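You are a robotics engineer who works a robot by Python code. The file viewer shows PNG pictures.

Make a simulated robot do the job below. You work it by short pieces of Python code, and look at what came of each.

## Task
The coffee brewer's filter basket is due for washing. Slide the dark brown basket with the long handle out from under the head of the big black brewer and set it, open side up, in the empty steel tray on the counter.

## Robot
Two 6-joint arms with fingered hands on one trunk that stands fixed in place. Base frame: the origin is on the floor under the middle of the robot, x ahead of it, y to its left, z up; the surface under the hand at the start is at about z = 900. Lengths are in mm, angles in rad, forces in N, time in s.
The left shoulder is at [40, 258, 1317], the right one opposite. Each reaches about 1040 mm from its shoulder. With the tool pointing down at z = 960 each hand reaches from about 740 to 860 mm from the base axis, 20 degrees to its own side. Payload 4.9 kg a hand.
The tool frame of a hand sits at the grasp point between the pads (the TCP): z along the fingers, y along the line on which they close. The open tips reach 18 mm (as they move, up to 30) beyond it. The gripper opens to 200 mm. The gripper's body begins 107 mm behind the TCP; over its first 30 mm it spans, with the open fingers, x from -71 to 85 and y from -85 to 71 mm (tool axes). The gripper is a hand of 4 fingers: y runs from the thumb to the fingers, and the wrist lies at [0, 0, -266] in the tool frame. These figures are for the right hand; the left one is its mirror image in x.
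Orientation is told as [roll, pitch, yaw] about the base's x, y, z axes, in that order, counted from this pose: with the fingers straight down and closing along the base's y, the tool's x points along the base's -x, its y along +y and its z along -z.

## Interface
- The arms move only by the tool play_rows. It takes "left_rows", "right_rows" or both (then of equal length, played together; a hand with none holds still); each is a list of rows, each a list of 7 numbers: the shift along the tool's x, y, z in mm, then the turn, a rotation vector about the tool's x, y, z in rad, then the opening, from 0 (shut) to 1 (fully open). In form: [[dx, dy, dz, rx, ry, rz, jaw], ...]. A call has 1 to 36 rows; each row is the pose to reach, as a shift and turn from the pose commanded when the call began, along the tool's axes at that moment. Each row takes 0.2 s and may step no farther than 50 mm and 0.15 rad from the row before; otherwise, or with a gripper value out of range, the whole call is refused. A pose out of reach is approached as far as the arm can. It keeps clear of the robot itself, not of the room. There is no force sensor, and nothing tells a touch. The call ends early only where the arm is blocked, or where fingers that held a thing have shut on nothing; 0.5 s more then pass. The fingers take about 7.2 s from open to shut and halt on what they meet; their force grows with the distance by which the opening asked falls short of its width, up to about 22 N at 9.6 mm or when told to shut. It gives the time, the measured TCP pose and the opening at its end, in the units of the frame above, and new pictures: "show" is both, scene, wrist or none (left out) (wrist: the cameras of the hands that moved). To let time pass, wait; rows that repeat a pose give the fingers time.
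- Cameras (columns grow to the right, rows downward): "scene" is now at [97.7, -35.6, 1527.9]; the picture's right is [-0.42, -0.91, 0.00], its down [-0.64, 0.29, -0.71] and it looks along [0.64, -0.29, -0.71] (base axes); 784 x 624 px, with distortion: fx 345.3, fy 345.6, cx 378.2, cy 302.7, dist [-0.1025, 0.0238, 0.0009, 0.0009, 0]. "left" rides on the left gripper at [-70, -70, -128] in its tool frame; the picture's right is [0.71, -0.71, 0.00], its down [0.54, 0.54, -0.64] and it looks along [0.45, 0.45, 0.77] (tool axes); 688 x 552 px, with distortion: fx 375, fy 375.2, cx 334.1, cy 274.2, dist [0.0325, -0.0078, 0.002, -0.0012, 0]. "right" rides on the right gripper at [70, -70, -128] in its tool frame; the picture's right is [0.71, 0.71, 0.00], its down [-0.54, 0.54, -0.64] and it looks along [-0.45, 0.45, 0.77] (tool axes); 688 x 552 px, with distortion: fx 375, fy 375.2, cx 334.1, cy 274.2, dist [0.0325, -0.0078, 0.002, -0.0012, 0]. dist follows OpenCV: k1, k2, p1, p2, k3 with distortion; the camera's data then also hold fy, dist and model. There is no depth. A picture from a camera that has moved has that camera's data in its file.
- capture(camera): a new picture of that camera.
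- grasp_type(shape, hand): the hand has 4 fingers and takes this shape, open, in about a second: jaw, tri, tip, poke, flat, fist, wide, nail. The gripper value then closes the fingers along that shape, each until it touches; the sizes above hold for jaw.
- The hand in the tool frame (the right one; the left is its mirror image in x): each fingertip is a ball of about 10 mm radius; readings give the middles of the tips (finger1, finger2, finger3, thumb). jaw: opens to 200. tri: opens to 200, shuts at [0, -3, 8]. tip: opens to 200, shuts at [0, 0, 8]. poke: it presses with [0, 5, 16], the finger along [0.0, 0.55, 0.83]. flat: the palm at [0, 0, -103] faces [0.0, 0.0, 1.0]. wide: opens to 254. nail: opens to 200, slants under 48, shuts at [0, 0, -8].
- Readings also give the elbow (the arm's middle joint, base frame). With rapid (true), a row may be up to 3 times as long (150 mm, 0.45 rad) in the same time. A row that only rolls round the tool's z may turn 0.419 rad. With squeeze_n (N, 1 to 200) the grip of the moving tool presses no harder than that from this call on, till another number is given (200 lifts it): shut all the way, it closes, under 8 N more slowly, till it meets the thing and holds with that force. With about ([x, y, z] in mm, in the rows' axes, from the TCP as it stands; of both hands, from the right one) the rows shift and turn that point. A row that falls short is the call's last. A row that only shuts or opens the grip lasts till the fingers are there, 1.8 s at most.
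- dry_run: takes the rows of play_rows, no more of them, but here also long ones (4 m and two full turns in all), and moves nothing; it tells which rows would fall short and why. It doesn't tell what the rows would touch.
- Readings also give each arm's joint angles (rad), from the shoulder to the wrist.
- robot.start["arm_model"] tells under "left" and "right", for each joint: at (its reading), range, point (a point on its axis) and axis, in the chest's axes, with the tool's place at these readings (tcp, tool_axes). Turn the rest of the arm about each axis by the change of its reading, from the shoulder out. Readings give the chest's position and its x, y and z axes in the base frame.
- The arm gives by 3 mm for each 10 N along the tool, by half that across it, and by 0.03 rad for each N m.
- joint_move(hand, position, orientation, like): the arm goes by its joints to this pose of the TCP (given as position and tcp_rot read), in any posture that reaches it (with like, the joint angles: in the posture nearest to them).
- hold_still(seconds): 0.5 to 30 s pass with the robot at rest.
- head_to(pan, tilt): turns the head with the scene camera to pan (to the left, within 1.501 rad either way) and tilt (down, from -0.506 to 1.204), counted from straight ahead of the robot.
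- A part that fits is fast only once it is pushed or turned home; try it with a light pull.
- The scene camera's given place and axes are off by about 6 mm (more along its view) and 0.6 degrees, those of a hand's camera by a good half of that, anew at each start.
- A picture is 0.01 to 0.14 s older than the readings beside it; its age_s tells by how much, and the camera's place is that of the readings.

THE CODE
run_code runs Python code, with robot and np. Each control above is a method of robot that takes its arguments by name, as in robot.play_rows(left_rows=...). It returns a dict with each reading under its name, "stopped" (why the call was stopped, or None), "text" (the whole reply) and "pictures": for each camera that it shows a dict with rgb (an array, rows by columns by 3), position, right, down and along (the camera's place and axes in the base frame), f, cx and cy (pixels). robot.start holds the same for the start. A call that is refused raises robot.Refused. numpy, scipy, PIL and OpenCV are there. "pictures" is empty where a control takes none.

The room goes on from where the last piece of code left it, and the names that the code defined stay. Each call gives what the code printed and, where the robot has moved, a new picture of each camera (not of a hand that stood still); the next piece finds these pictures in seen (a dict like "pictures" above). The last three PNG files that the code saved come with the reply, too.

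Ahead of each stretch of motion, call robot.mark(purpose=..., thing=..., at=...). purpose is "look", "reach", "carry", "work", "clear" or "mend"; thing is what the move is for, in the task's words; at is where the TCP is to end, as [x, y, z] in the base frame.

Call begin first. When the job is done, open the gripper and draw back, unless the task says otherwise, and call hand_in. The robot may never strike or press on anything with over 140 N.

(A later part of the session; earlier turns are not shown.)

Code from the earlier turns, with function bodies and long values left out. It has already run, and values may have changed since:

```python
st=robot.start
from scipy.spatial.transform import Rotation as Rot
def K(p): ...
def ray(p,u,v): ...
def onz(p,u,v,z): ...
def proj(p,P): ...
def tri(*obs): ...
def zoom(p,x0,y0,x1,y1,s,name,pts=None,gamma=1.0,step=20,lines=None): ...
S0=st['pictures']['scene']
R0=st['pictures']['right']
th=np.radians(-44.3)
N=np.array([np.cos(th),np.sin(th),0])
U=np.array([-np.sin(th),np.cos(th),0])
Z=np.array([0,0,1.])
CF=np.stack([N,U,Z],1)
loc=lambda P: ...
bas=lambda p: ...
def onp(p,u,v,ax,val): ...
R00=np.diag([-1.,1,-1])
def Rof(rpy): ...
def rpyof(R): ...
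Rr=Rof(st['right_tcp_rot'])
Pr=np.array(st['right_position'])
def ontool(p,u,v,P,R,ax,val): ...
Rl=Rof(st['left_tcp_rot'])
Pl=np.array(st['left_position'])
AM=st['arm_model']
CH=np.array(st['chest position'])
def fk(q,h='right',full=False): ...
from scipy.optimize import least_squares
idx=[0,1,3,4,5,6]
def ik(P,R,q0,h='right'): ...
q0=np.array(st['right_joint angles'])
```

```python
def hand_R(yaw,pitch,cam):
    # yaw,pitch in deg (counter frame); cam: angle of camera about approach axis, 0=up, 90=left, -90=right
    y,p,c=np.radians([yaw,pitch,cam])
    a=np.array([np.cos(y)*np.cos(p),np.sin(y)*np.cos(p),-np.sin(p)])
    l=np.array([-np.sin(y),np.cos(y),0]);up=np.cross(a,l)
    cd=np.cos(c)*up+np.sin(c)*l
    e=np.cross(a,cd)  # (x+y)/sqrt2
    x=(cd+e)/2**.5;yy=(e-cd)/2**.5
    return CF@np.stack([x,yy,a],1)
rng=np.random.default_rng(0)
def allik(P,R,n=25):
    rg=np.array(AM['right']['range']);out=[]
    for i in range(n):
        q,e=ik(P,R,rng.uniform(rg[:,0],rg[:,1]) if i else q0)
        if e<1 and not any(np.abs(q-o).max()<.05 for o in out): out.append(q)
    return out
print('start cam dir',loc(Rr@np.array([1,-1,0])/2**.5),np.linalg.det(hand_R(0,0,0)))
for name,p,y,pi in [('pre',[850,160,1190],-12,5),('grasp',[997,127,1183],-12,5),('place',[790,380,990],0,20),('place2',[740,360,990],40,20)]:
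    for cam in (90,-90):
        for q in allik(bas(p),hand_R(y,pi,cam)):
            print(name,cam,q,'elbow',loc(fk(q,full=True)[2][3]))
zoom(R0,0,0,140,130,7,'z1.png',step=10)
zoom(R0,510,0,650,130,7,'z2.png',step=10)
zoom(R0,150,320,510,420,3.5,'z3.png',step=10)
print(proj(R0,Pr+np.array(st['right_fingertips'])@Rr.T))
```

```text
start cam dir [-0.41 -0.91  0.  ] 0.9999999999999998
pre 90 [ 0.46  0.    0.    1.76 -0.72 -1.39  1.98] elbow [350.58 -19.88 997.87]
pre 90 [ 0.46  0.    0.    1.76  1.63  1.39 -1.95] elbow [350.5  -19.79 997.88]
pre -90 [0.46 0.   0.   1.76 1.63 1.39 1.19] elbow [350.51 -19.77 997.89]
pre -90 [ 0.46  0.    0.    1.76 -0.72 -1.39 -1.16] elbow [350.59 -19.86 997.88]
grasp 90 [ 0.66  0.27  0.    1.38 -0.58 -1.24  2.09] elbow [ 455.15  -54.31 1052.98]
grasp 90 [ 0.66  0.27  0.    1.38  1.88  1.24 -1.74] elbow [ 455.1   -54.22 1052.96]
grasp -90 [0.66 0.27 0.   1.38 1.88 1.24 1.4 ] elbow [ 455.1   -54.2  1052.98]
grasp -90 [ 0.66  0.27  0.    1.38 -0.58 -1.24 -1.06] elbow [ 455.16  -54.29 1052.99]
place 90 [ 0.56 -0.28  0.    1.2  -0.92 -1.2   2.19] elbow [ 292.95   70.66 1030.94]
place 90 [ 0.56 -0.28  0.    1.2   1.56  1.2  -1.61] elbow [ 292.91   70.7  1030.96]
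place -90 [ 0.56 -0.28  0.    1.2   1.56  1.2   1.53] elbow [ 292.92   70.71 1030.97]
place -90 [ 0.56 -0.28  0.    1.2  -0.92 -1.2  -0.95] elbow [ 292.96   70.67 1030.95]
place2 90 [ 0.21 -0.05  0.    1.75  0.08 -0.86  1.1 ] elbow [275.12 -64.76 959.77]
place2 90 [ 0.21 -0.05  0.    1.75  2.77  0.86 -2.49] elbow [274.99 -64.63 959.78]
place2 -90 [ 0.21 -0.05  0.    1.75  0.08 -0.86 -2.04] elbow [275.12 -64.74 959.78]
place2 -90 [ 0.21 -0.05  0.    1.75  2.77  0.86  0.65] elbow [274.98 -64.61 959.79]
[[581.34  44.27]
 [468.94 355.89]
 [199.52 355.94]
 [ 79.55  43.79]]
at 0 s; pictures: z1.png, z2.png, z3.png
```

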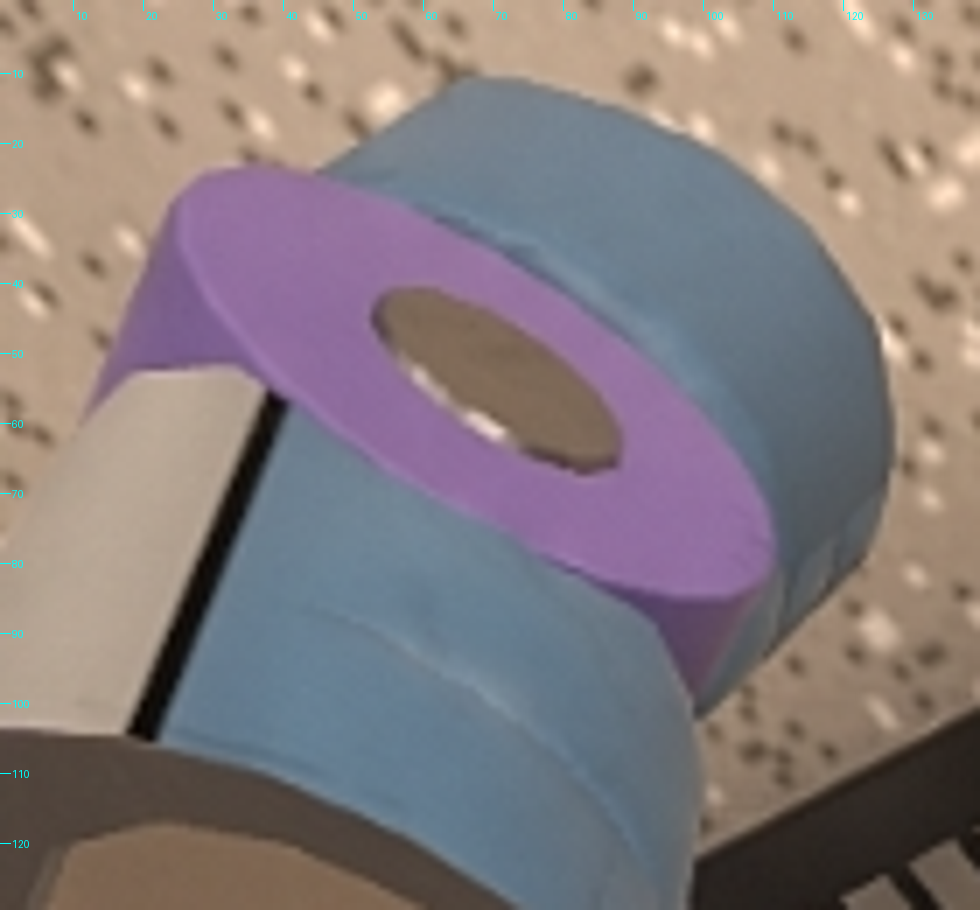

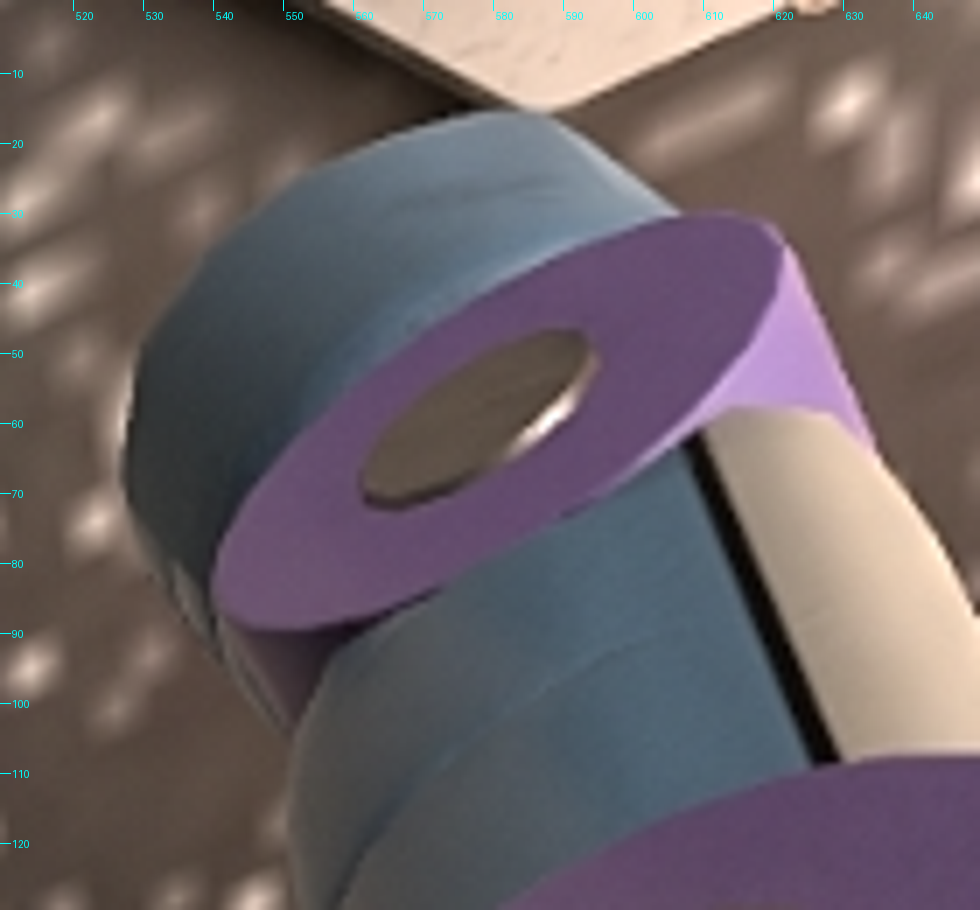

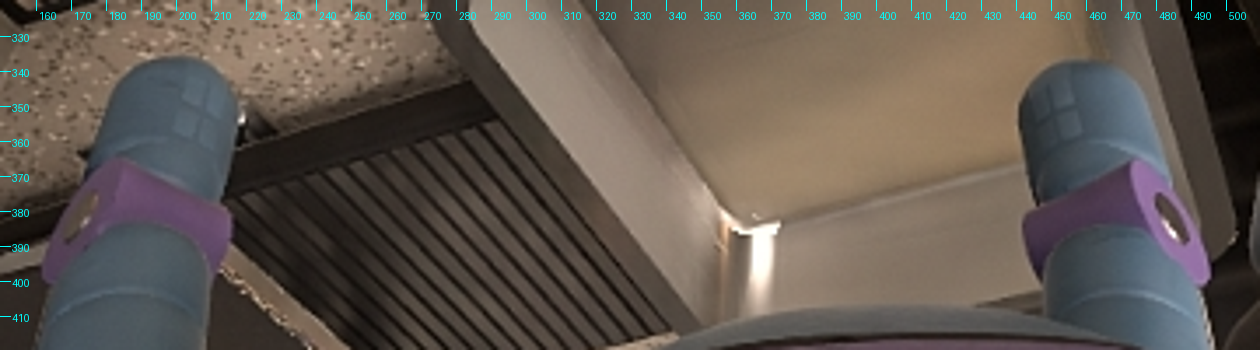

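```python
def finger_pts(r):
    # planar finger: MCP (55,-110), links 65,39,27, coupled bend
    def f(x):
        a,b=x;p=np.array([55.,-110]);out=[p]
        for L,an in ((65,a),(39,a-b),(27,a-b-0.5*b)):
            p=p+L*np.array([np.sin(an),np.cos(an)]);out.append(p)
        return np.array(out)
    s=least_squares(lambda x:f(x)[-1]-[r,8],[.5,.5]);return f(s.x)
def hand_spheres(w):
    J=finger_pts(w/2+10);S=[]
    for d in ([1,0],[0,1],[-1,0],[0,-1]):
        for i,(ra,rb) in enumerate(((14,13),(13,12),(12,10))):
            for t in np.linspace(0,1,5):
                r,z=J[i]*(1-t)+J[i+1]*t;S.append([r*d[0],r*d[1],z,ra*(1-t)+rb*t])
    for a in np.arange(16)*np.pi/8:
        S.append([56*np.cos(a),56*np.sin(a),-125,18]);S.append([45*np.cos(a),45*np.sin(a),-148,18])
    S+=[[0,0,-175,36],[0,0,-205,38],[0,0,-235,45],[0,0,-266,55],[75,-75,-137,20],[58,-58,-135,10]]
    return np.array(S)
BOX=dict(head=([900,-132,1240],[1280,130,1485]),knob=([875,60,1262],[905,110,1310]),shelf=([940,-130,1095],[1115,130,1108]),col=([1108,-132,900],[1280,130,1245]),
 drip=([860,-132,900],[1110,128,918]),grinder=([930,248,1080],[1275,475,1330]),counter=([630,-1500,860],[1300,545,900]),stuff=([800,-700,900],[1300,-200,1180]),
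 lefthand=([410,390,1135],[655,635,1480]),tray=([662,140,900],[930,462,955]))
def clear(P,R,S,boxes=None):
    C=loc(P+S[:,:3]@R.T);out={}
    for k,(a,b) in (boxes or BOX).items():
        d=np.linalg.norm(np.maximum(np.maximum(np.array(a)-C,C-np.array(b)),0),axis=1)-S[:,3];out[k]=round(float(d.min()))
    return out
print(finger_pts(110),finger_pts(23),finger_pts(45))
HS=hand_spheres(200)
for cam in (90,-90):
    for q in allik(bas([790,150,1190]),hand_R(-12,5,cam)):
        print(cam,q)
        for t in np.linspace(0,1,9):
            P,R,pts=fk(q0*(1-t)+q*t,full=True);c=clear(P,R,HS);k=min(c,key=c.get)
            print('  ',loc(P).round(),loc(R[:,2]),'cam',loc(R@[.707,-.707,0]),'elb',loc(pts[3]).round(),k,c[k])
```

```text
[[  55.   -110.  ]
 [  88.64  -54.38]
 [ 102.6   -17.97]
 [ 110.      8.  ]] [[  55.   -110.  ]
 [  60.81  -45.26]
 [  42.2   -10.99]
 [  23.      8.  ]] [[  55.   -110.  ]
 [  76.73  -48.74]
 [  62.78  -12.32]
 [  45.      8.  ]]
90 [ 0.35 -0.13  0.    1.93 -0.82 -1.37  1.9 ]
   [ 736.  -56. 1178.] [ 0. -0. -1.] cam [-0.41 -0.91  0.  ] elb [ 472. -350. 1501.] stuff 38
   [ 763.   28. 1139.] [ 0.07  0.42 -0.9 ] cam [-0.32 -0.85 -0.42] elb [ 489. -389. 1408.] knob 55
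   [ 781.  117. 1148.] [ 0.15  0.77 -0.62] cam [-0.28 -0.57 -0.78] elb [ 494. -400. 1307.] knob 34
   [ 800.  182. 1195.] [ 0.27  0.94 -0.21] cam [-0.26 -0.14 -0.95] elb [ 487. -383. 1207.] knob 7
   [ 822.  205. 1252.] [0.45 0.88 0.19] cam [-0.25  0.32 -0.91] elb [ 468. -339. 1116.] knob -4
   [ 844.  191. 1289.] [0.65 0.62 0.44] cam [-0.19  0.69 -0.7 ] elb [ 439. -272. 1044.] head -12
   [ 854.  162. 1286.] [0.84 0.28 0.46] cam [-0.08  0.91 -0.4 ] elb [ 398. -189.  995.] head -10
   [ 839.  143. 1246.] [ 0.97 -0.02  0.25] cam [ 0.06  0.99 -0.14] elb [ 348. -100.  973.] knob 47
   [ 790.  150. 1190.] [ 0.97 -0.21 -0.09] cam [ 0.21  0.98 -0.  ] elb [289. -12. 981.] knob 77
90 [ 0.35 -0.13  0.    1.93  1.54  1.37 -2.01]
   [ 736.  -56. 1178.] [ 0. -0. -1.] cam [-0.41 -0.91  0.  ] elb [ 472. -350. 1501.] stuff 38
   [ 640.   36. 1167.] [-0.4   0.45 -0.8 ] cam [-0.11 -0.89 -0.45] elb [ 489. -389. 1408.] head 100
   [ 573.  103. 1239.] [-0.64  0.72 -0.28] cam [-0.05 -0.4  -0.92] elb [ 494. -400. 1307.] head 102
   [ 557.  112. 1345.] [-0.64  0.68  0.36] cam [-0.16  0.34 -0.93] elb [ 487. -383. 1207.] stuff 111
   [ 596.   68. 1426.] [-0.41  0.36  0.84] cam [-0.18  0.87 -0.46] elb [ 468. -339. 1116.] stuff 143
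   [ 670.    6. 1438.] [-0.   -0.07  1.  ] cam [0.03 1.   0.07] elb [ 438. -272. 1044.] knob 136
   [ 749.  -20. 1376.] [ 0.45 -0.41  0.8 ] cam [0.32 0.9  0.28] elb [ 398. -189.  995.] head 48
   [ 797.   27. 1274.] [ 0.81 -0.46  0.36] cam [0.44 0.89 0.15] elb [348. -99. 973.] head 29
   [ 790.  150. 1190.] [ 0.97 -0.21 -0.09] cam [ 0.21  0.98 -0.  ] elb [289. -12. 981.] knob 77
-90 [ 0.35 -0.13  0.    1.93 -0.82 -1.37 -1.24]
   [ 736.  -56. 1178.] [ 0. -0. -1.] cam [-0.41 -0.91  0.  ] elb [ 472. -350. 1501.] stuff 38
   [ 763.   28. 1139.] [ 0.07  0.42 -0.9 ] cam [ 0.07 -0.91 -0.42] elb [ 489. -389. 1408.] knob 59
   [ 781.  117. 1148.] [ 0.15  0.77 -0.62] cam [ 0.48 -0.6  -0.64] elb [ 494. -400. 1307.] shelf 47
   [ 800.  182. 1195.] [ 0.27  0.94 -0.21] cam [ 0.75 -0.34 -0.56] elb [ 487. -383. 1207.] head 14
   [ 822.  205. 1252.] [0.45 0.88 0.19] cam [ 0.86 -0.36 -0.36] elb [ 468. -339. 1116.] knob -4
   [ 844.  191. 1289.] [0.65 0.62 0.44] cam [ 0.75 -0.61 -0.26] elb [ 439. -272. 1044.] head -9
   [ 854.  162. 1286.] [0.84 0.28 0.46] cam [ 0.43 -0.86 -0.28] elb [ 398. -189.  995.] knob 12
   [ 839.  143. 1246.] [ 0.97 -0.02  0.25] cam [ 0.04 -0.97 -0.23] elb [ 348. -100.  973.] knob 36
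   [ 790.  150. 1190.] [ 0.97 -0.21 -0.09] cam [-0.21 -0.98 -0.  ] elb [289. -12. 981.] knob 77
-90 [ 0.35 -0.13  0.    1.93  1.54  1.37  1.13]
   [ 736.  -56. 1178.] [ 0. -0. -1.] cam [-0.41 -0.91  0.  ] elb [ 472. -350. 1501.] stuff 38
   [ 640.   36. 1167.] [-0.4   0.45 -0.8 ] cam [-0.45 -0.85 -0.26] elb [ 489. -389. 1408.] head 100
   [ 573.  103. 1239.] [-0.64  0.72 -0.28] cam [-0.58 -0.68 -0.44] elb [ 494. -400. 1307.] head 102
   [ 557.  112. 1345.] [-0.64  0.68  0.36] cam [-0.75 -0.47 -0.46] elb [ 487. -383. 1207.] stuff 111
   [ 596.   68. 1426.] [-0.41  0.36  0.84] cam [-0.9  -0.34 -0.29] elb [ 468. -339. 1116.] stuff 143
   [ 670.    6. 1438.] [-0.   -0.07  1.  ] cam [-0.93 -0.36 -0.03] elb [ 438. -272. 1044.] head 119
   [ 749.  -20. 1376.] [ 0.45 -0.41  0.8 ] cam [-0.82 -0.55  0.18] elb [ 398. -189.  995.] head 46
   [ 797.   27. 1274.] [ 0.81 -0.46  0.36] cam [-0.55 -0.81  0.21] elb [348. -99. 973.] knob 39
   [ 790.  150. 1190.] [ 0.97 -0.21 -0.09] cam [-0.21 -0.98 -0.  ] elb [289. -12. 981.] knob 77
at 0 s; pictures: none, as the robot has not moved
```

```python
for p,y,pi in [([700,100,1200],10,5),([700,120,1200],0,10),([700,150,1190],0,15),([720,150,1190],0,20),([680,130,1190],0,20),([700,130,1200],10,20),([680,130,1200],0,30),([720,130,1200],0,30)]:
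    q,e=ik(bas(p),hand_R(y,pi,90),[.35,-.13,0,1.93,-.82,-1.37,1.9])
    cs=[];dev=[];zs=[]
    for t in np.linspace(0,1,21):
        P,R,pts=fk(q0*(1-t)+q*t,full=True);c=clear(P,R,HS);c.pop('stuff');cs.append(c)
        d=bas(p)-Pr;s=np.clip((P-Pr)@d/(d@d),0,1);dev.append(np.linalg.norm(P-Pr-s*d));zs.append(P[2])
    print(p,y,pi,q,round(e,1),'elb',pts[3].round(),{k:min(c[k] for c in cs[1:]) for k in ('head','knob','lefthand','grinder')},'dev',round(max(dev)),'zmin',round(min(zs)))
def row_to(P0,R0_,P,R,w):
    return list(R0_.T@(P-P0))+list(Rot.from_matrix(R0_.T@R).as_rotvec())+[w]
r=robot.dry_run(right_rows=[row_to(Pr,Rr,bas([760,140,1190]),hand_R(-5,10,90),1.0)])
print(r['text'])
```

```text
[700, 100, 1200] 10 5 [-0.02  0.11  0.    2.45 -0.28 -1.33  1.67] 0.0 elb [  67. -299.  946.] {'head': 82, 'knob': 71, 'lefthand': 90, 'grinder': 147} dev 152 zmin 1110
[700, 120, 1200] 0 10 [ 0.13 -0.31  0.    2.33 -0.62 -1.28  1.48] 0.0 elb [ 120. -143.  970.] {'head': 79, 'knob': 63, 'lefthand': 71, 'grinder': 134} dev 146 zmin 1106
[700, 150, 1190] 0 15 [ 0.21 -0.39  0.    2.26 -0.64 -1.35  1.47] 0.0 elb [ 143. -115.  987.] {'head': 68, 'knob': 44, 'lefthand': 70, 'grinder': 114} dev 138 zmin 1113
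[720, 150, 1190] 0 20 [ 0.31 -0.23  0.    2.22 -0.41 -1.62  1.59] 0.0 elb [ 182. -172.  981.] {'head': 28, 'knob': 6, 'lefthand': 95, 'grinder': 87} dev 163 zmin 1133
[680, 130, 1190] 0 20 [ 0.22 -0.4   0.    2.34 -0.53 -1.51  1.44] 3.2 elb [ 146. -113.  989.] {'head': 75, 'knob': 52, 'lefthand': 74, 'grinder': 124} dev 164 zmin 1116
[700, 130, 1200] 10 20 [ 0.23 -0.03  0.    2.39 -0.03 -1.77  1.6 ] 0.0 elb [ 159. -247.  962.] {'head': 48, 'knob': 26, 'lefthand': 96, 'grinder': 112} dev 169 zmin 1136
[680, 130, 1200] 0 30 [ 0.39 -0.29  0.    2.3  -0.24 -1.98  1.61] 0.0 elb [ 206. -152.  998.] {'head': 32, 'knob': 26, 'lefthand': 99, 'grinder': 89} dev 207 zmin 1142
[720, 130, 1200] 0 30 [ 0.44 -0.06  0.    2.22  0.02 -2.12  1.81] 0.0 elb [ 230. -236.  994.] {'head': -9, 'knob': 22, 'lefthand': 125, 'grinder': 68} dev 214 zmin 1153
right hand would fall short: row 1 (row 1: the arm can't take that pose from this posture; short by 171.0 mm and 2.513 rad; another posture of the arm reaches the last pose)
right fingertips at the last pose, as now bent (base frame): [[713.0, -397.0, 1265.0], [596.0, -498.0, 1264.0], [579.0, -477.0, 1113.0], [696.0, -376.0, 1112.0]]
at 0 s; pictures: scene
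```

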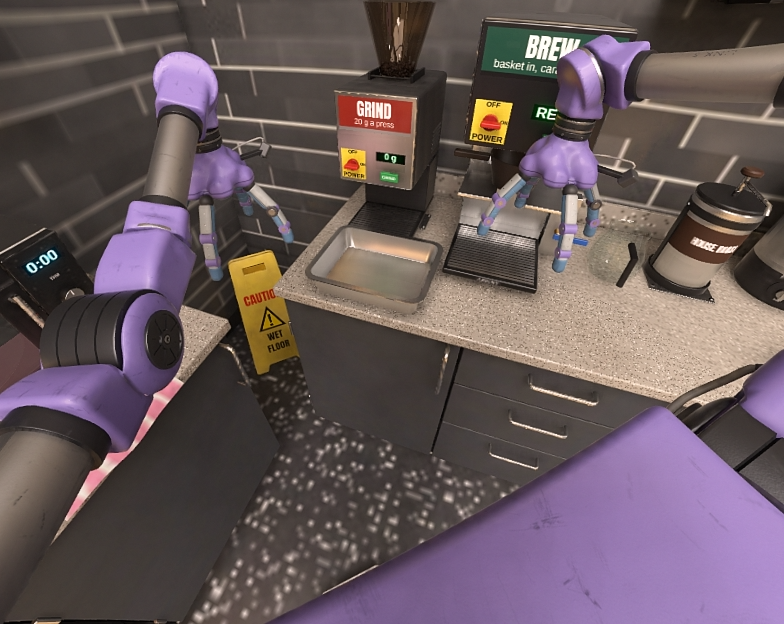

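```python
for p,y,pi in [([715,110,1200],0,3),([730,110,1200],0,3),([730,120,1200],0,0),([730,100,1200],3,3),([745,100,1200],0,0),([730,110,1200],-5,3)]:
    q,e=ik(bas(p),hand_R(y,pi,90),[.35,-.13,0,1.93,-.82,-1.37,1.9])
    cs=[];dev=[];zs=[]
    for t in np.linspace(0,1,21):
        P,R,pts=fk(q0*(1-t)+q*t,full=True);c=clear(P,R,HS);c.pop('stuff');cs.append(c)
        d=bas(p)-Pr;s=np.clip((P-Pr)@d/(d@d),0,1);dev.append(np.linalg.norm(P-Pr-s*d));zs.append(P[2])
    print(p,y,pi,q,round(e,1),'elb',pts[3].round(),{k:min(c[k] for c in cs[1:]) for k in ('head','knob','lefthand','grinder')},'dev',round(max(dev)),'zmin',round(min(zs)))
print(rpyof(hand_R(0,3,90)), rpyof(Rr))
```

```text
[715, 110, 1200] 0 3 [ 0.07 -0.18  0.    2.31 -0.67 -1.17  1.6 ] 0.0 elb [ 100. -192.  953.] {'head': 78, 'knob': 60, 'lefthand': 76, 'grinder': 131} dev 143 zmin 1102
[730, 110, 1200] 0 3 [ 0.1  -0.09  0.    2.28 -0.61 -1.23  1.66] 0.0 elb [ 110. -225.  950.] {'head': 67, 'knob': 43, 'lefthand': 82, 'grinder': 117} dev 140 zmin 1110
[730, 120, 1200] 0 0 [ 0.09 -0.13  0.    2.25 -0.73 -1.12  1.67] 0.0 elb [ 105. -209.  951.] {'head': 71, 'knob': 47, 'lefthand': 78, 'grinder': 117} dev 129 zmin 1104
[730, 100, 1200] 3 3 [ 0.06  0.04  0.    2.33 -0.47 -1.29  1.7 ] 0.0 elb [  96. -273.  947.] {'head': 69, 'knob': 44, 'lefthand': 88, 'grinder': 122} dev 147 zmin 1113
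[745, 100, 1200] 0 0 [ 0.08  0.03  0.    2.26 -0.6  -1.23  1.77] 0.0 elb [ 103. -271.  948.] {'head': 56, 'knob': 32, 'lefthand': 89, 'grinder': 110} dev 142 zmin 1113
[730, 110, 1200] -5 3 [ 0.13 -0.18  0.    2.23 -0.77 -1.22  1.69] 0.0 elb [ 123. -191.  958.] {'head': 61, 'knob': 39, 'lefthand': 77, 'grinder': 108} dev 139 zmin 1108
[ 1.5   0.78 -2.4 ] [-0.    0.   -0.41]
at 0 s; pictures: none, as the robot has not moved
```

```python
P1=bas([715,110,1200]);R1=hand_R(0,3,90)
q1,e=ik(P1,R1,[.35,-.13,0,1.93,-.82,-1.37,1.9])
robot.mark(purpose='reach',thing='filter basket handle',at=P1.round().tolist())
r=robot.joint_move(hand='right',position=P1.tolist(),orientation=rpyof(R1).tolist(),like=q1.tolist())
print(r['text']);last=r
```

```text
Traceback (most recent call last):
  File "code11", line 5, in <module>
    r=robot.joint_move(hand='right',position=P1.tolist(),orientation=rpyof(R1).tolist(),like=q1.tolist())
Refused: it found no way there; nothing moved
at 0 s; pictures: scene
```

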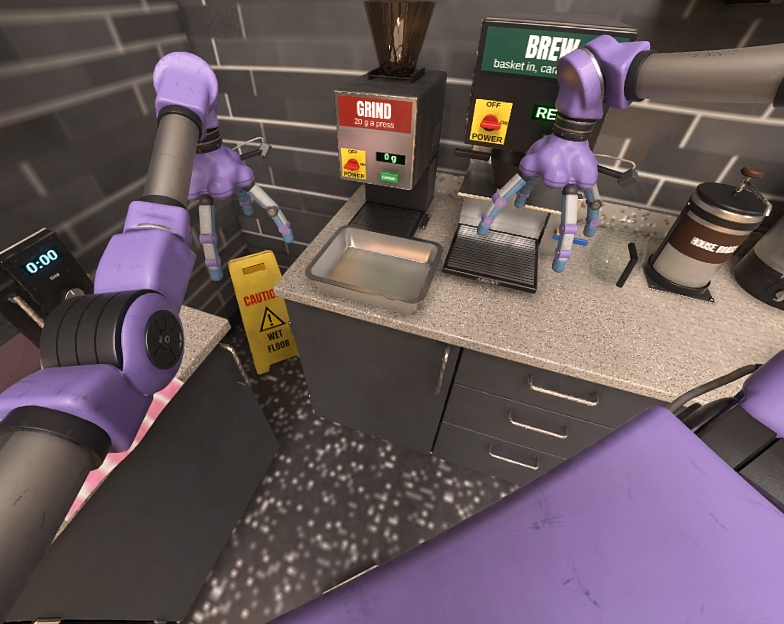

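```python
def evalswing(q,qs=q0):
    Ps=[];cs=[]
    for t in np.linspace(0,1,15):
        P,R,pts=fk(qs*(1-t)+q*t,full=True);c=clear(P,R,HS);c.pop('stuff');cs.append(min(c.values()));Ps.append(P)
    Ps=np.array(Ps);d=Ps[-1]-Ps[0];s=np.clip((Ps-Ps[0])@d/(d@d),0,1)
    dev=np.linalg.norm(Ps-Ps[0]-s[:,None]*d,axis=1).max()
    return min(cs[1:]),round(dev),round(min(Ps[0,2],Ps[-1,2])-Ps[:,2].min())
res=[]
for n_ in (680,710,740):
  for u_ in (20,60,100):
    for z_ in (1150,1200,1250):
      for y in (-10,0,10):
        for pi in (0,10,20):
            q,e=ik(bas([n_,u_,z_]),hand_R(y,pi,90),[.2,0,0,2.2,-.6,-1.37,1.7])
            if e>1 or q[1]<0 or q[3]>2.42: continue
            c,dev,sink=evalswing(q)
            if dev<190 and sink<45: res.append((c,dev,sink,n_,u_,z_,y,pi,q.round(2)))
res.sort(key=lambda a:-a[0])
for a in res[:25]: print(a)
```

```text
(58, 158, 39, 710, 100, 1150, 10, 10, array([-0.06,  0.18,  0.  ,  2.39, -0.22, -1.37,  1.77]))
(52, 189, 42, 710, 60, 1150, 0, 10, array([-0.05,  0.11,  0.  ,  2.39, -0.36, -1.46,  1.84]))
(46, 182, 22, 740, 60, 1150, 10, 10, array([-0.13,  0.71,  0.  ,  2.39,  0.06, -1.55,  2.25]))
(38, 181, 37, 740, 60, 1250, -10, 10, array([ 0.31,  0.02,  0.  ,  2.29, -0.4 , -1.72,  1.76]))
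(33, 180, 31, 740, 60, 1250, 0, 10, array([ 0.24,  0.32,  0.  ,  2.39, -0.01, -1.83,  1.9 ]))
(33, 152, 38, 740, 100, 1250, 0, 10, array([ 0.3 ,  0.03,  0.  ,  2.31, -0.27, -1.65,  1.67]))
(29, 158, 26, 740, 100, 1150, 10, 10, array([-0.01,  0.33,  0.  ,  2.33, -0.13, -1.42,  1.88]))
(23, 152, 30, 740, 100, 1250, 10, 10, array([ 0.23,  0.38,  0.  ,  2.39,  0.14, -1.74,  1.87]))
(22, 188, 27, 740, 60, 1150, 0, 10, array([-0.01,  0.27,  0.  ,  2.33, -0.25, -1.54,  1.97]))
(21, 184, 18, 710, 100, 1150, 10, 20, array([ 0.07,  0.25,  0.  ,  2.4 ,  0.1 , -1.73,  1.85]))
(19, 159, 32, 740, 100, 1150, 0, 10, array([ 0.07,  0.03,  0.  ,  2.26, -0.43, -1.39,  1.78]))
(18, 156, 42, 740, 100, 1200, 10, 10, array([ 0.1 ,  0.36,  0.  ,  2.37,  0.01, -1.58,  1.87]))
(17, 185, 44, 740, 60, 1200, 0, 10, array([ 0.1 ,  0.3 ,  0.  ,  2.37, -0.12, -1.69,  1.93]))
(8, 180, 22, 740, 100, 1250, 0, 20, array([ 0.43,  0.09,  0.  ,  2.28,  0.02, -2.01,  1.79]))
(7, 189, 30, 740, 60, 1150, -10, 10, array([ 0.09,  0.02,  0.  ,  2.24, -0.54, -1.52,  1.91]))
(7, 185, 31, 740, 100, 1200, 0, 20, array([ 0.3 ,  0.09,  0.  ,  2.28, -0.06, -1.87,  1.81]))
(5, 179, 18, 740, 100, 1250, 10, 20, array([ 0.37,  0.41,  0.  ,  2.36,  0.46, -2.08,  1.99]))
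(-6, 186, 9, 740, 100, 1150, 10, 20, array([ 0.1 ,  0.39,  0.  ,  2.34,  0.2 , -1.74,  1.95]))
(-8, 183, 25, 740, 100, 1200, 10, 20, array([ 0.23,  0.41,  0.  ,  2.36,  0.33, -1.91,  1.97]))
(-10, 189, 14, 740, 100, 1150, 0, 20, array([ 0.18,  0.09,  0.  ,  2.26, -0.14, -1.73,  1.83]))
at 0 s; pictures: none, as the robot has not moved
```

```python
P1=bas([710,100,1150]);R1=hand_R(10,10,90)
q1,e=ik(P1,R1,[.2,0,0,2.2,-.6,-1.37,1.7])
robot.mark(purpose='reach',thing='filter basket handle',at=P1.round().tolist())
r=robot.joint_move(hand='right',position=P1.tolist(),orientation=rpyof(R1).tolist(),like=q1.tolist())
print(r['text']);last=r
```

```text
Traceback (most recent call last):
  File "code13", line 5, in <module>
    r=robot.joint_move(hand='right',position=P1.tolist(),orientation=rpyof(R1).tolist(),like=q1.tolist())
Refused: it found no way there; nothing moved
at 0 s; pictures: scene
```

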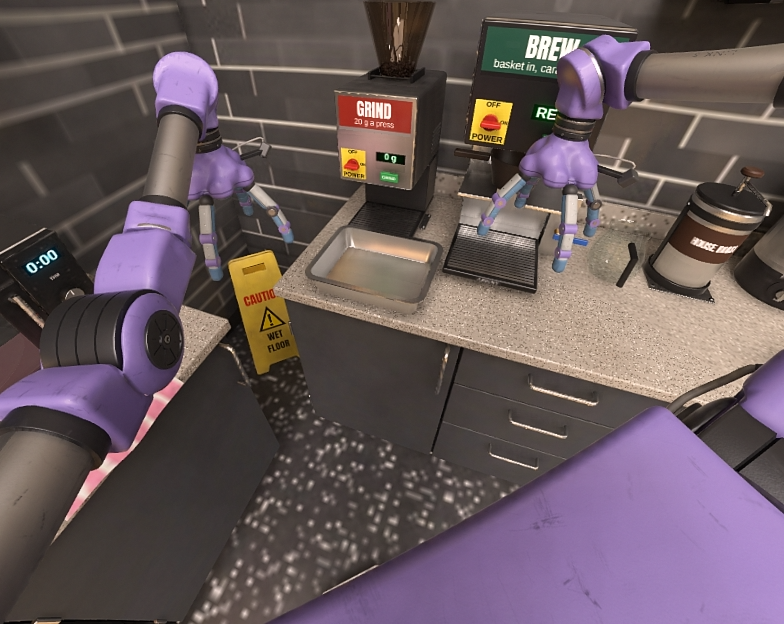

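```python
for p,y,pi,cam in [([710,100,1150],10,10,90),([715,110,1200],0,3,90),([780,100,1190],0,5,-90),([780,100,1190],0,5,0),([780,100,1190],0,5,180),([780,0,1190],20,20,-90)]:
    r=robot.dry_run(right_rows=[row_to(Pr,Rr,bas(p),hand_R(y,pi,cam),1.0)])
    print(p,y,pi,cam,r['text'].split('\n')[0])
print(r.keys())
for t in np.linspace(0,1,13):
    q=q0*(1-t)+q1*t
    P,R,pts=fk(q,full=True);c=clear(P,R,HS);k=min(c,key=c.get)
    print('  ',q,loc(P).round(),loc(R[:,2]),'low',round(((P+HS[:,:3]@R.T)[:,2]-HS[:,3]).min()),'elb',pts[3].round(),'wr',pts[5].round(),k,c[k])
print(fk(np.array(st['left_joint angles']),'left',True)[2])
```

```text
[710, 100, 1150] 10 10 90 right hand would fall short: row 1 (row 1: the arm can't take that pose from this posture; short by 140.0 mm and 2.356 rad; another posture of the arm reaches the last pose)
[715, 110, 1200] 0 3 90 right hand would fall short: row 1 (row 1: the arm can't take that pose from this posture; short by 150.0 mm and 2.531 rad; no clear posture reaches the last pose from here; it does with the tool turned by [0.14, 0.122, 0.192] rad about the base axes)
[780, 100, 1190] 0 5 -90 right hand would fall short: row 1 (row 1: joint 2 at its end (1 is at the shoulder); short by 66.0 mm and 0.611 rad; another posture of the arm reaches the last pose)
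[780, 100, 1190] 0 5 0 right hand would fall short: row 1 (row 1: joint 2 at its end (1 is at the shoulder); short by 122.0 mm and 1.71 rad; another posture of the arm reaches the last pose)
[780, 100, 1190] 0 5 180 right hand would fall short: row 1 (row 1: the arm can't take that pose from this posture; short by 130.0 mm and 1.466 rad; another posture of the arm reaches the last pose)
[780, 0, 1190] 20 20 -90 right hand would fall short: row 1 (row 1: the arm can't take that pose from this posture; short by 48.0 mm and 0.942 rad; no clear posture reaches the last pose from here; it does with the tool turned by [-0.262, -0.279, -0.349] rad about the base axes)
dict_keys(['stopped', 'text', 'right hand would fall short', 'right fingertips at the last pose, as now bent (base frame)', 'pictures'])
   [-0.1   2.1   0.    1.73 -1.56  1.66  1.62] [ 736.  -56. 1178.] [ 0. -0. -1.] low 1160 elb [  93. -581. 1501.] wr [ 488. -554. 1444.] stuff 38
   [-0.1   1.94  0.    1.79 -1.45  1.41  1.63] [ 726.    6. 1133.] [-0.02  0.26 -0.96] low 1088 elb [  87. -607. 1448.] wr [ 479. -557. 1389.] knob 87
   [-0.1   1.78  0.    1.84 -1.34  1.15  1.64] [ 710.   74. 1112.] [-0.04  0.53 -0.85] low 1042 elb [  81. -624. 1391.] wr [ 470. -551. 1337.] knob 101
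   [-0.09  1.62  0.    1.9  -1.23  0.9   1.66] [ 694.  138. 1116.] [-0.04  0.75 -0.66] low 1026 elb [  75. -631. 1332.] wr [ 461. -535. 1291.] tray 91
   [-0.09  1.46  0.    1.95 -1.12  0.65  1.67] [ 682.  189. 1140.] [ 0.01  0.91 -0.42] low 1037 elb [  70. -629. 1273.] wr [ 451. -513. 1252.] tray 82
   [-0.09  1.3   0.    2.01 -1.    0.4   1.68] [ 680.  222. 1177.] [ 0.1   0.98 -0.16] low 1065 elb [  65. -618. 1215.] wr [ 441. -485. 1219.] tray 110
   [-0.08  1.14  0.    2.06 -0.89  0.14  1.69] [ 688.  234. 1214.] [0.24 0.97 0.07] low 1092 elb [  61. -597. 1159.] wr [ 431. -453. 1195.] lefthand 111
   [-0.08  0.98  0.    2.12 -0.78 -0.11  1.71] [ 703.  227. 1244.] [0.41 0.88 0.24] low 1109 elb [  57. -568. 1107.] wr [ 421. -420. 1179.] knob 92
   [-0.07  0.82  0.    2.17 -0.67 -0.36  1.72] [ 721.  206. 1257.] [0.59 0.74 0.33] low 1115 elb [  55. -531. 1061.] wr [ 410. -386. 1170.] knob 63
   [-0.07  0.66  0.    2.23 -0.55 -0.62  1.73] [ 735.  176. 1252.] [0.76 0.57 0.31] low 1113 elb [  53. -487. 1020.] wr [ 399. -354. 1168.] knob 65
   [-0.07  0.5   0.    2.28 -0.44 -0.87  1.74] [ 741.  146. 1228.] [0.89 0.4  0.21] low 1118 elb [  52. -437.  988.] wr [ 388. -324. 1173.] knob 106
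   [-0.06  0.34  0.    2.34 -0.33 -1.12  1.76] [ 733.  119. 1192.] [0.96 0.27 0.04] low 1097 elb [  52. -383.  964.] wr [ 375. -298. 1182.] knob 109
   [-0.06  0.18  0.    2.39 -0.22 -1.37  1.77] [ 710.  100. 1150.] [ 0.97  0.17 -0.17] low 1062 elb [  52. -325.  949.] wr [ 362. -277. 1196.] tray 107
[[  41.    181.2  1317.1 ]
 [  41.    257.7  1317.1 ]
 [ 142.91  216.27 1296.08]
 [ 387.19  119.71 1279.07]
 [ 507.96   74.59 1304.71]
 [ 738.21   -5.74 1421.99]
 [ 738.27   -5.63 1366.99]]
at 0 s; pictures: scene
```

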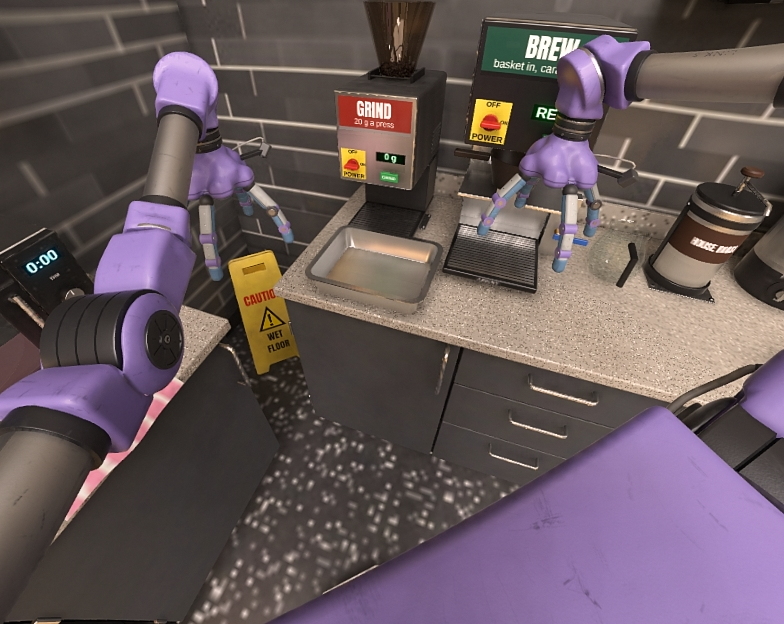

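```python
def evalswing(q,qs=q0):
    Ps=[];cs=[];ts=np.linspace(0,1,13);lows=[]
    for t in ts:
        P,R,pts=fk(qs*(1-t)+q*t,full=True);c=clear(P,R,HS);c.pop('stuff');cs.append(min(c.values()));Ps.append(P);lows.append(((P+HS[:,:3]@R.T)[:,2]-HS[:,3]).min())
    Ps=np.array(Ps);d=Ps[-1]-Ps[0]
    dev=np.linalg.norm(Ps-Ps[0]-ts[:,None]*d,axis=1).max()
    return min(cs[1:]),round(dev),round(min(Ps[0,2],Ps[-1,2])-Ps[:,2].min()),round(min(lows[0],lows[-1])-min(lows))
res=[]
for n_ in (700,730,760):
  for u_ in (100,140,180):
    for z_ in (1130,1160,1190):
      for y in (15,25,35,45):
        for pi in (-10,0,10):
            q,e=ik(bas([n_,u_,z_]),hand_R(y,pi,90),[0,0.5,0,2.2,-.6,-0.9,1.7])
            if e>1 or q[1]<0.1 or q[1]>1.3 or q[3]>2.42 or q[5]>-.35: continue
            c,dev,sink,s2=evalswing(q)
            if dev<190 and sink<42: res.append((c,dev,sink,s2,n_,u_,z_,y,pi,q.round(2)))
res.sort(key=lambda a:-a[0])
for a in res[:30]: print(a)
```

```text
(86, 164, 7, 8, 700, 180, 1130, 45, 10, array([-0.21,  0.98,  0.  ,  2.32,  0.18, -0.84,  2.01]))
(86, 168, 27, 24, 700, 180, 1160, 45, 10, array([-0.18,  1.12,  0.  ,  2.35,  0.24, -0.89,  2.13]))
(84, 160, 0, 0, 730, 180, 1130, 45, 10, array([-0.16,  0.99,  0.  ,  2.25,  0.23, -0.78,  1.96]))
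(83, 178, 9, 8, 700, 180, 1130, 35, 10, array([-0.11,  0.52,  0.  ,  2.34,  0.15, -1.07,  1.7 ]))
(83, 183, 32, 26, 700, 180, 1160, 35, 10, array([-0.05,  0.57,  0.  ,  2.37,  0.23, -1.16,  1.74]))
(83, 170, 37, 40, 700, 180, 1190, 45, 10, array([-0.15,  1.28,  0.  ,  2.37,  0.29, -0.93,  2.28]))
(77, 180, 7, 7, 730, 140, 1130, 35, 10, array([-0.24,  1.06,  0.  ,  2.32,  0.1 , -1.02,  2.27]))
(76, 185, 15, 16, 700, 140, 1130, 35, 10, array([-0.28,  1.02,  0.  ,  2.4 ,  0.08, -1.08,  2.27]))
(76, 183, 27, 23, 730, 140, 1160, 35, 10, array([-0.22,  1.24,  0.  ,  2.36,  0.18, -1.08,  2.42]))
(75, 184, 19, 20, 700, 180, 1130, 25, 10, array([-0.05,  0.12,  0.  ,  2.32, -0.08, -1.13,  1.51]))
(75, 164, 22, 16, 730, 180, 1160, 45, 10, array([-0.14,  1.1 ,  0.  ,  2.27,  0.28, -0.83,  2.06]))
(73, 173, 2, 0, 730, 180, 1130, 35, 10, array([-0.07,  0.6 ,  0.  ,  2.27,  0.18, -1.03,  1.75]))
(71, 167, 33, 33, 730, 180, 1190, 45, 10, array([-0.1 ,  1.23,  0.  ,  2.3 ,  0.33, -0.86,  2.16]))
(70, 161, 18, 20, 760, 180, 1130, 25, 0, array([-0.03,  0.31,  0.  ,  2.15, -0.29, -0.84,  1.73]))
(69, 141, 13, 18, 760, 180, 1130, 45, 0, array([-0.17,  0.87,  0.  ,  2.12, -0.14, -0.52,  2.02]))
(68, 176, 21, 24, 760, 140, 1130, 25, 0, array([-0.13,  0.55,  0.  ,  2.21, -0.28, -0.91,  1.99]))
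(68, 155, 14, 17, 760, 180, 1130, 35, 0, array([-0.1 ,  0.59,  0.  ,  2.15, -0.14, -0.72,  1.84]))
(67, 188, 41, 43, 700, 180, 1190, 35, 10, array([ 0.01,  0.61,  0.  ,  2.4 ,  0.32, -1.26,  1.78]))
(66, 162, 23, 28, 730, 180, 1130, 35, 0, array([-0.14,  0.53,  0.  ,  2.23, -0.17, -0.75,  1.81]))
(66, 181, 41, 40, 760, 140, 1160, 25, 0, array([-0.1 ,  0.6 ,  0.  ,  2.25, -0.18, -0.99,  1.99]))
(65, 181, 25, 27, 760, 140, 1130, 15, 0, array([-0.05,  0.25,  0.  ,  2.18, -0.46, -0.97,  1.85]))
(62, 178, 9, 6, 730, 180, 1130, 25, 10, array([-0.  ,  0.25,  0.  ,  2.26, -0.02, -1.15,  1.61]))
(61, 179, 24, 17, 730, 180, 1160, 35, 10, array([-0.02,  0.65,  0.  ,  2.3 ,  0.27, -1.12,  1.78]))
(61, 163, 22, 29, 760, 140, 1130, 35, 0, array([-0.24,  0.9 ,  0.  ,  2.2 , -0.27, -0.78,  2.29]))
(60, 149, 23, 30, 730, 180, 1130, 45, 0, array([-0.22,  0.86,  0.  ,  2.2 , -0.19, -0.58,  2.08]))
(59, 186, 25, 29, 760, 100, 1130, 25, 0, array([-0.28,  0.89,  0.  ,  2.26, -0.29, -1.02,  2.4 ]))
(59, 160, 34, 33, 760, 180, 1160, 35, 0, array([-0.06,  0.64,  0.  ,  2.19, -0.05, -0.8 ,  1.85]))
(58, 184, 32, 37, 730, 140, 1130, 25, 0, array([-0.18,  0.47,  0.  ,  2.28, -0.31, -0.91,  1.94]))
(58, 158, 0, 0, 760, 180, 1130, 45, 10, array([-0.11,  0.98,  0.  ,  2.17,  0.29, -0.72,  1.87]))
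(57, 170, 30, 34, 730, 180, 1130, 25, 0, array([-0.08,  0.22,  0.  ,  2.21, -0.33, -0.83,  1.66]))
at 0 s; pictures: none, as the robot has not moved
```

```python
P1=bas([755,155,1135]);R1=hand_R(25,2,90)
q1,e=ik(P1,R1,[0,0.5,0,2.2,-.6,-0.9,1.7]);print(q1,evalswing(q1))
robot.mark(purpose='reach',thing='filter basket handle',at=P1.round().tolist())
r=robot.joint_move(hand='right',position=P1.tolist(),orientation=rpyof(R1).tolist(),like=q1.tolist())
print(r['text']);last=r
```

```text
[-0.08  0.46  0.    2.22 -0.2  -0.95  1.85] (69, 175, 20, 21)
Traceback (most recent call last):
  File "code16", line 5, in <module>
    r=robot.joint_move(hand='right',position=P1.tolist(),orientation=rpyof(R1).tolist(),like=q1.tolist())
Refused: it found no way there; nothing moved
at 0 s; pictures: scene
```

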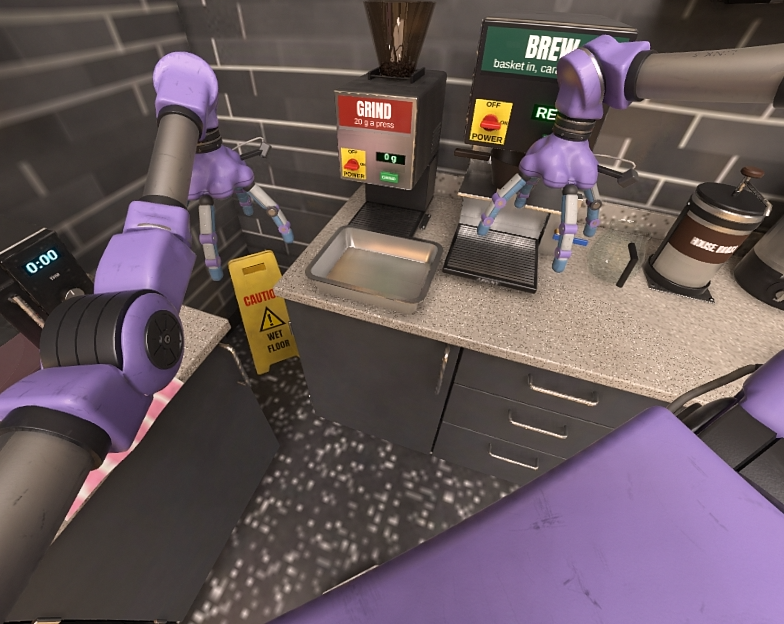

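```python
robot.mark(purpose='look',thing='brewer and the room beside the right arm',at=Pr.round().tolist())
r=robot.head_to(pan=-0.95,tilt=0.6)
print(r['text']);S1=r['pictures']['scene'];print(loc(S1['position']))
```

```text
clock: 1.4
left_position: [738.1, -5.7, 1156.7]
left_tcp_rot: [0.001, 0.0, -0.41]
left_width: 199.6
left_shape: jaw
left_fingertips: [[-110.5, -0.3, 7.6], [-0.6, 109.5, 8.0], [110.0, 0.7, 8.0], [0.2, -109.8, 8.4]]
left_joint angles: [1.367, -0.379, 0.0, 0.639, 1.077, -2.714, 2.656]
left_elbow: [387.3, 118.4, 1280.6]
right_position: [487.5, -553.7, 1177.6]
right_tcp_rot: [-0.002, 0.0, -0.409]
right_width: 199.8
right_shape: jaw
right_fingertips: [[109.0, -0.1, 8.3], [0.6, 109.5, 7.7], [-108.9, -0.1, 8.0], [-0.1, -109.5, 7.4]]
right_joint angles: [-0.105, 2.1, 0.0, 1.73, -1.564, 1.66, 1.62]
right_elbow: [91.3, -583.0, 1500.2]
chest position: [1.0, -0.4, 1317.1]
chest axes: [[1.0, 0.0, 0.0], [0.0, 1.0, 0.0], [0.0, 0.0, 1.0]]
head pan, tilt: [-0.949, 0.599]
[ 106.12   -2.36 1544.6 ]
at 1 s; pictures: scene
```

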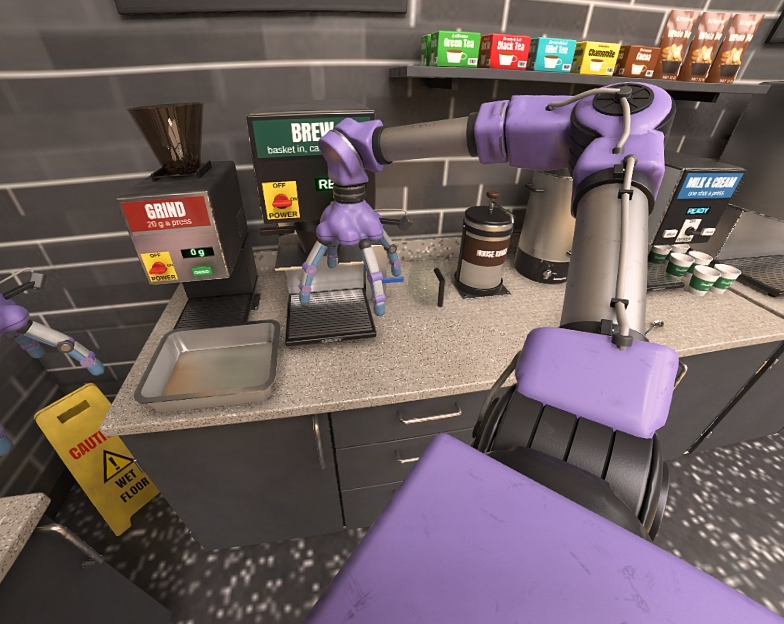

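```python
zoom(S1,235,195,345,285,10,'z1.png',gamma=0.6,step=10)
rows=[]
for t in np.linspace(0,1,31)[1:]:
    P,R=fk(q0*(1-t)+q1*t);rows.append(row_to(Pr,Rr,P,R,1.0))
r=robot.dry_run(right_rows=rows);print(r['text'])
```

```text
right hand would fall short: row 20 (row 20: the arm can't take that pose from this posture; short by 7.0 mm and 0.087 rad; another posture of the arm reaches the last pose)
right fingertips at the last pose, as now bent (base frame): [[683.0, -348.0, 1212.0], [632.0, -493.0, 1212.0], [627.0, -491.0, 1058.0], [679.0, -345.0, 1057.0]]
at 1 s; pictures: scene, z1.png
```

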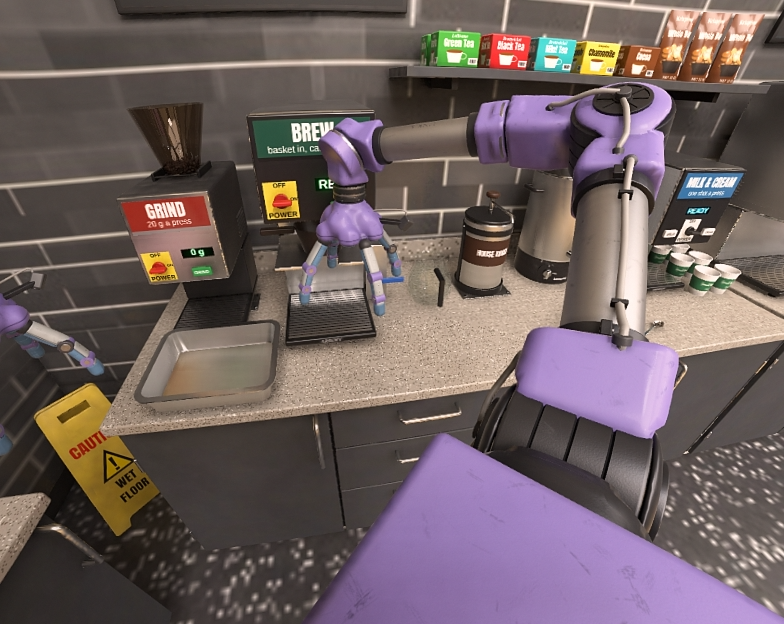

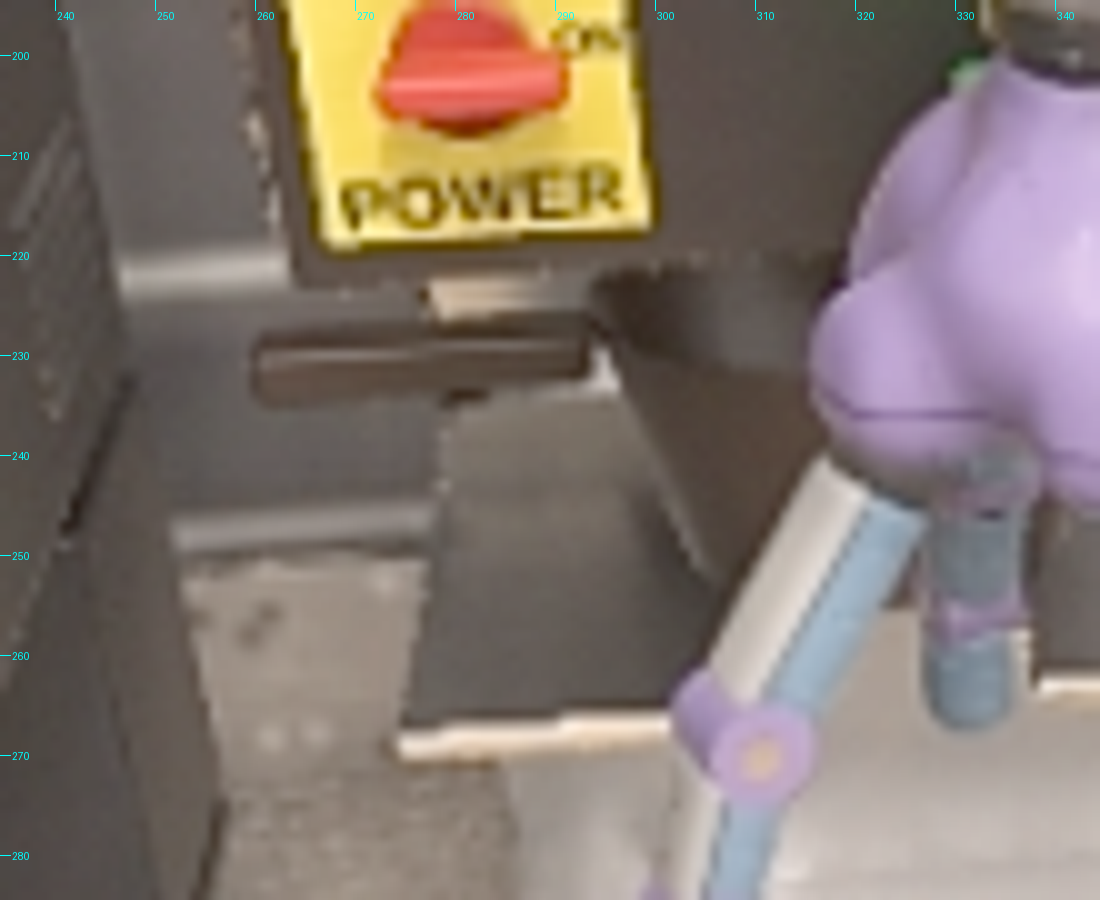

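```python
for t in (0.9,0.8,0.76,0.5,0.43):
    q=q0*(1-t)+q1*t;P,R=fk(q)
    print(t,q,loc(P).round(),evalswing(q))
    robot.mark(purpose='reach',thing='filter basket handle',at=P.round().tolist())
    try:
        r=robot.joint_move(hand='right',position=P.tolist(),orientation=rpyof(R).tolist(),like=q.tolist())
        print(r['text']);last=r;break
    except robot.Refused as ex: print('refused',ex)
```

```text
0.9 [-0.08  0.62  0.    2.17 -0.33 -0.69  1.83] [ 763.  172. 1177.] (71, 159, 63, 53)
refused it found no way there; nothing moved
0.8 [-0.09  0.78  0.    2.12 -0.47 -0.43  1.8 ] [ 755.  194. 1205.] (72, 140, 64, 66)
refused it found no way there; nothing moved
0.76 [-0.09  0.85  0.    2.1  -0.53 -0.32  1.8 ] [ 749.  202. 1211.] (74, 131, 63, 71)
refused it found no way there; nothing moved
0.5 [-0.09  1.28  0.    1.97 -0.88  0.36  1.74] [ 700.  217. 1177.] (76, 72, 63, 34)
clock: 4.7
left_position: [738.1, -5.7, 1156.7]
left_tcp_rot: [0.001, 0.0, -0.41]
left_width: 199.6
left_shape: jaw
left_fingertips: [[-110.5, -0.3, 7.6], [-0.6, 109.5, 8.0], [110.0, 0.7, 8.0], [0.2, -109.8, 8.4]]
left_joint angles: [1.367, -0.379, 0.0, 0.639, 1.077, -2.714, 2.656]
left_elbow: [384.3, 120.5, 1276.7]
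right_position: [653.3, -333.3, 1175.9]
right_tcp_rot: [1.451, -0.219, -0.887]
right_width: 199.8
right_shape: jaw
right_fingertips: [[109.0, -0.1, 8.3], [0.6, 109.5, 7.7], [-108.9, -0.1, 8.0], [-0.1, -109.5, 7.4]]
right_joint angles: [-0.084, 1.264, 0.0, 1.972, -0.937, 0.367, 1.775]
right_elbow: [64.5, -614.9, 1203.0]
chest position: [1.0, -0.4, 1317.1]
chest axes: [[1.0, 0.0, 0.0], [0.0, 1.0, 0.0], [0.0, 0.0, 1.0]]
head pan, tilt: [-0.949, 0.599]
at 5 s; pictures: scene, right
```

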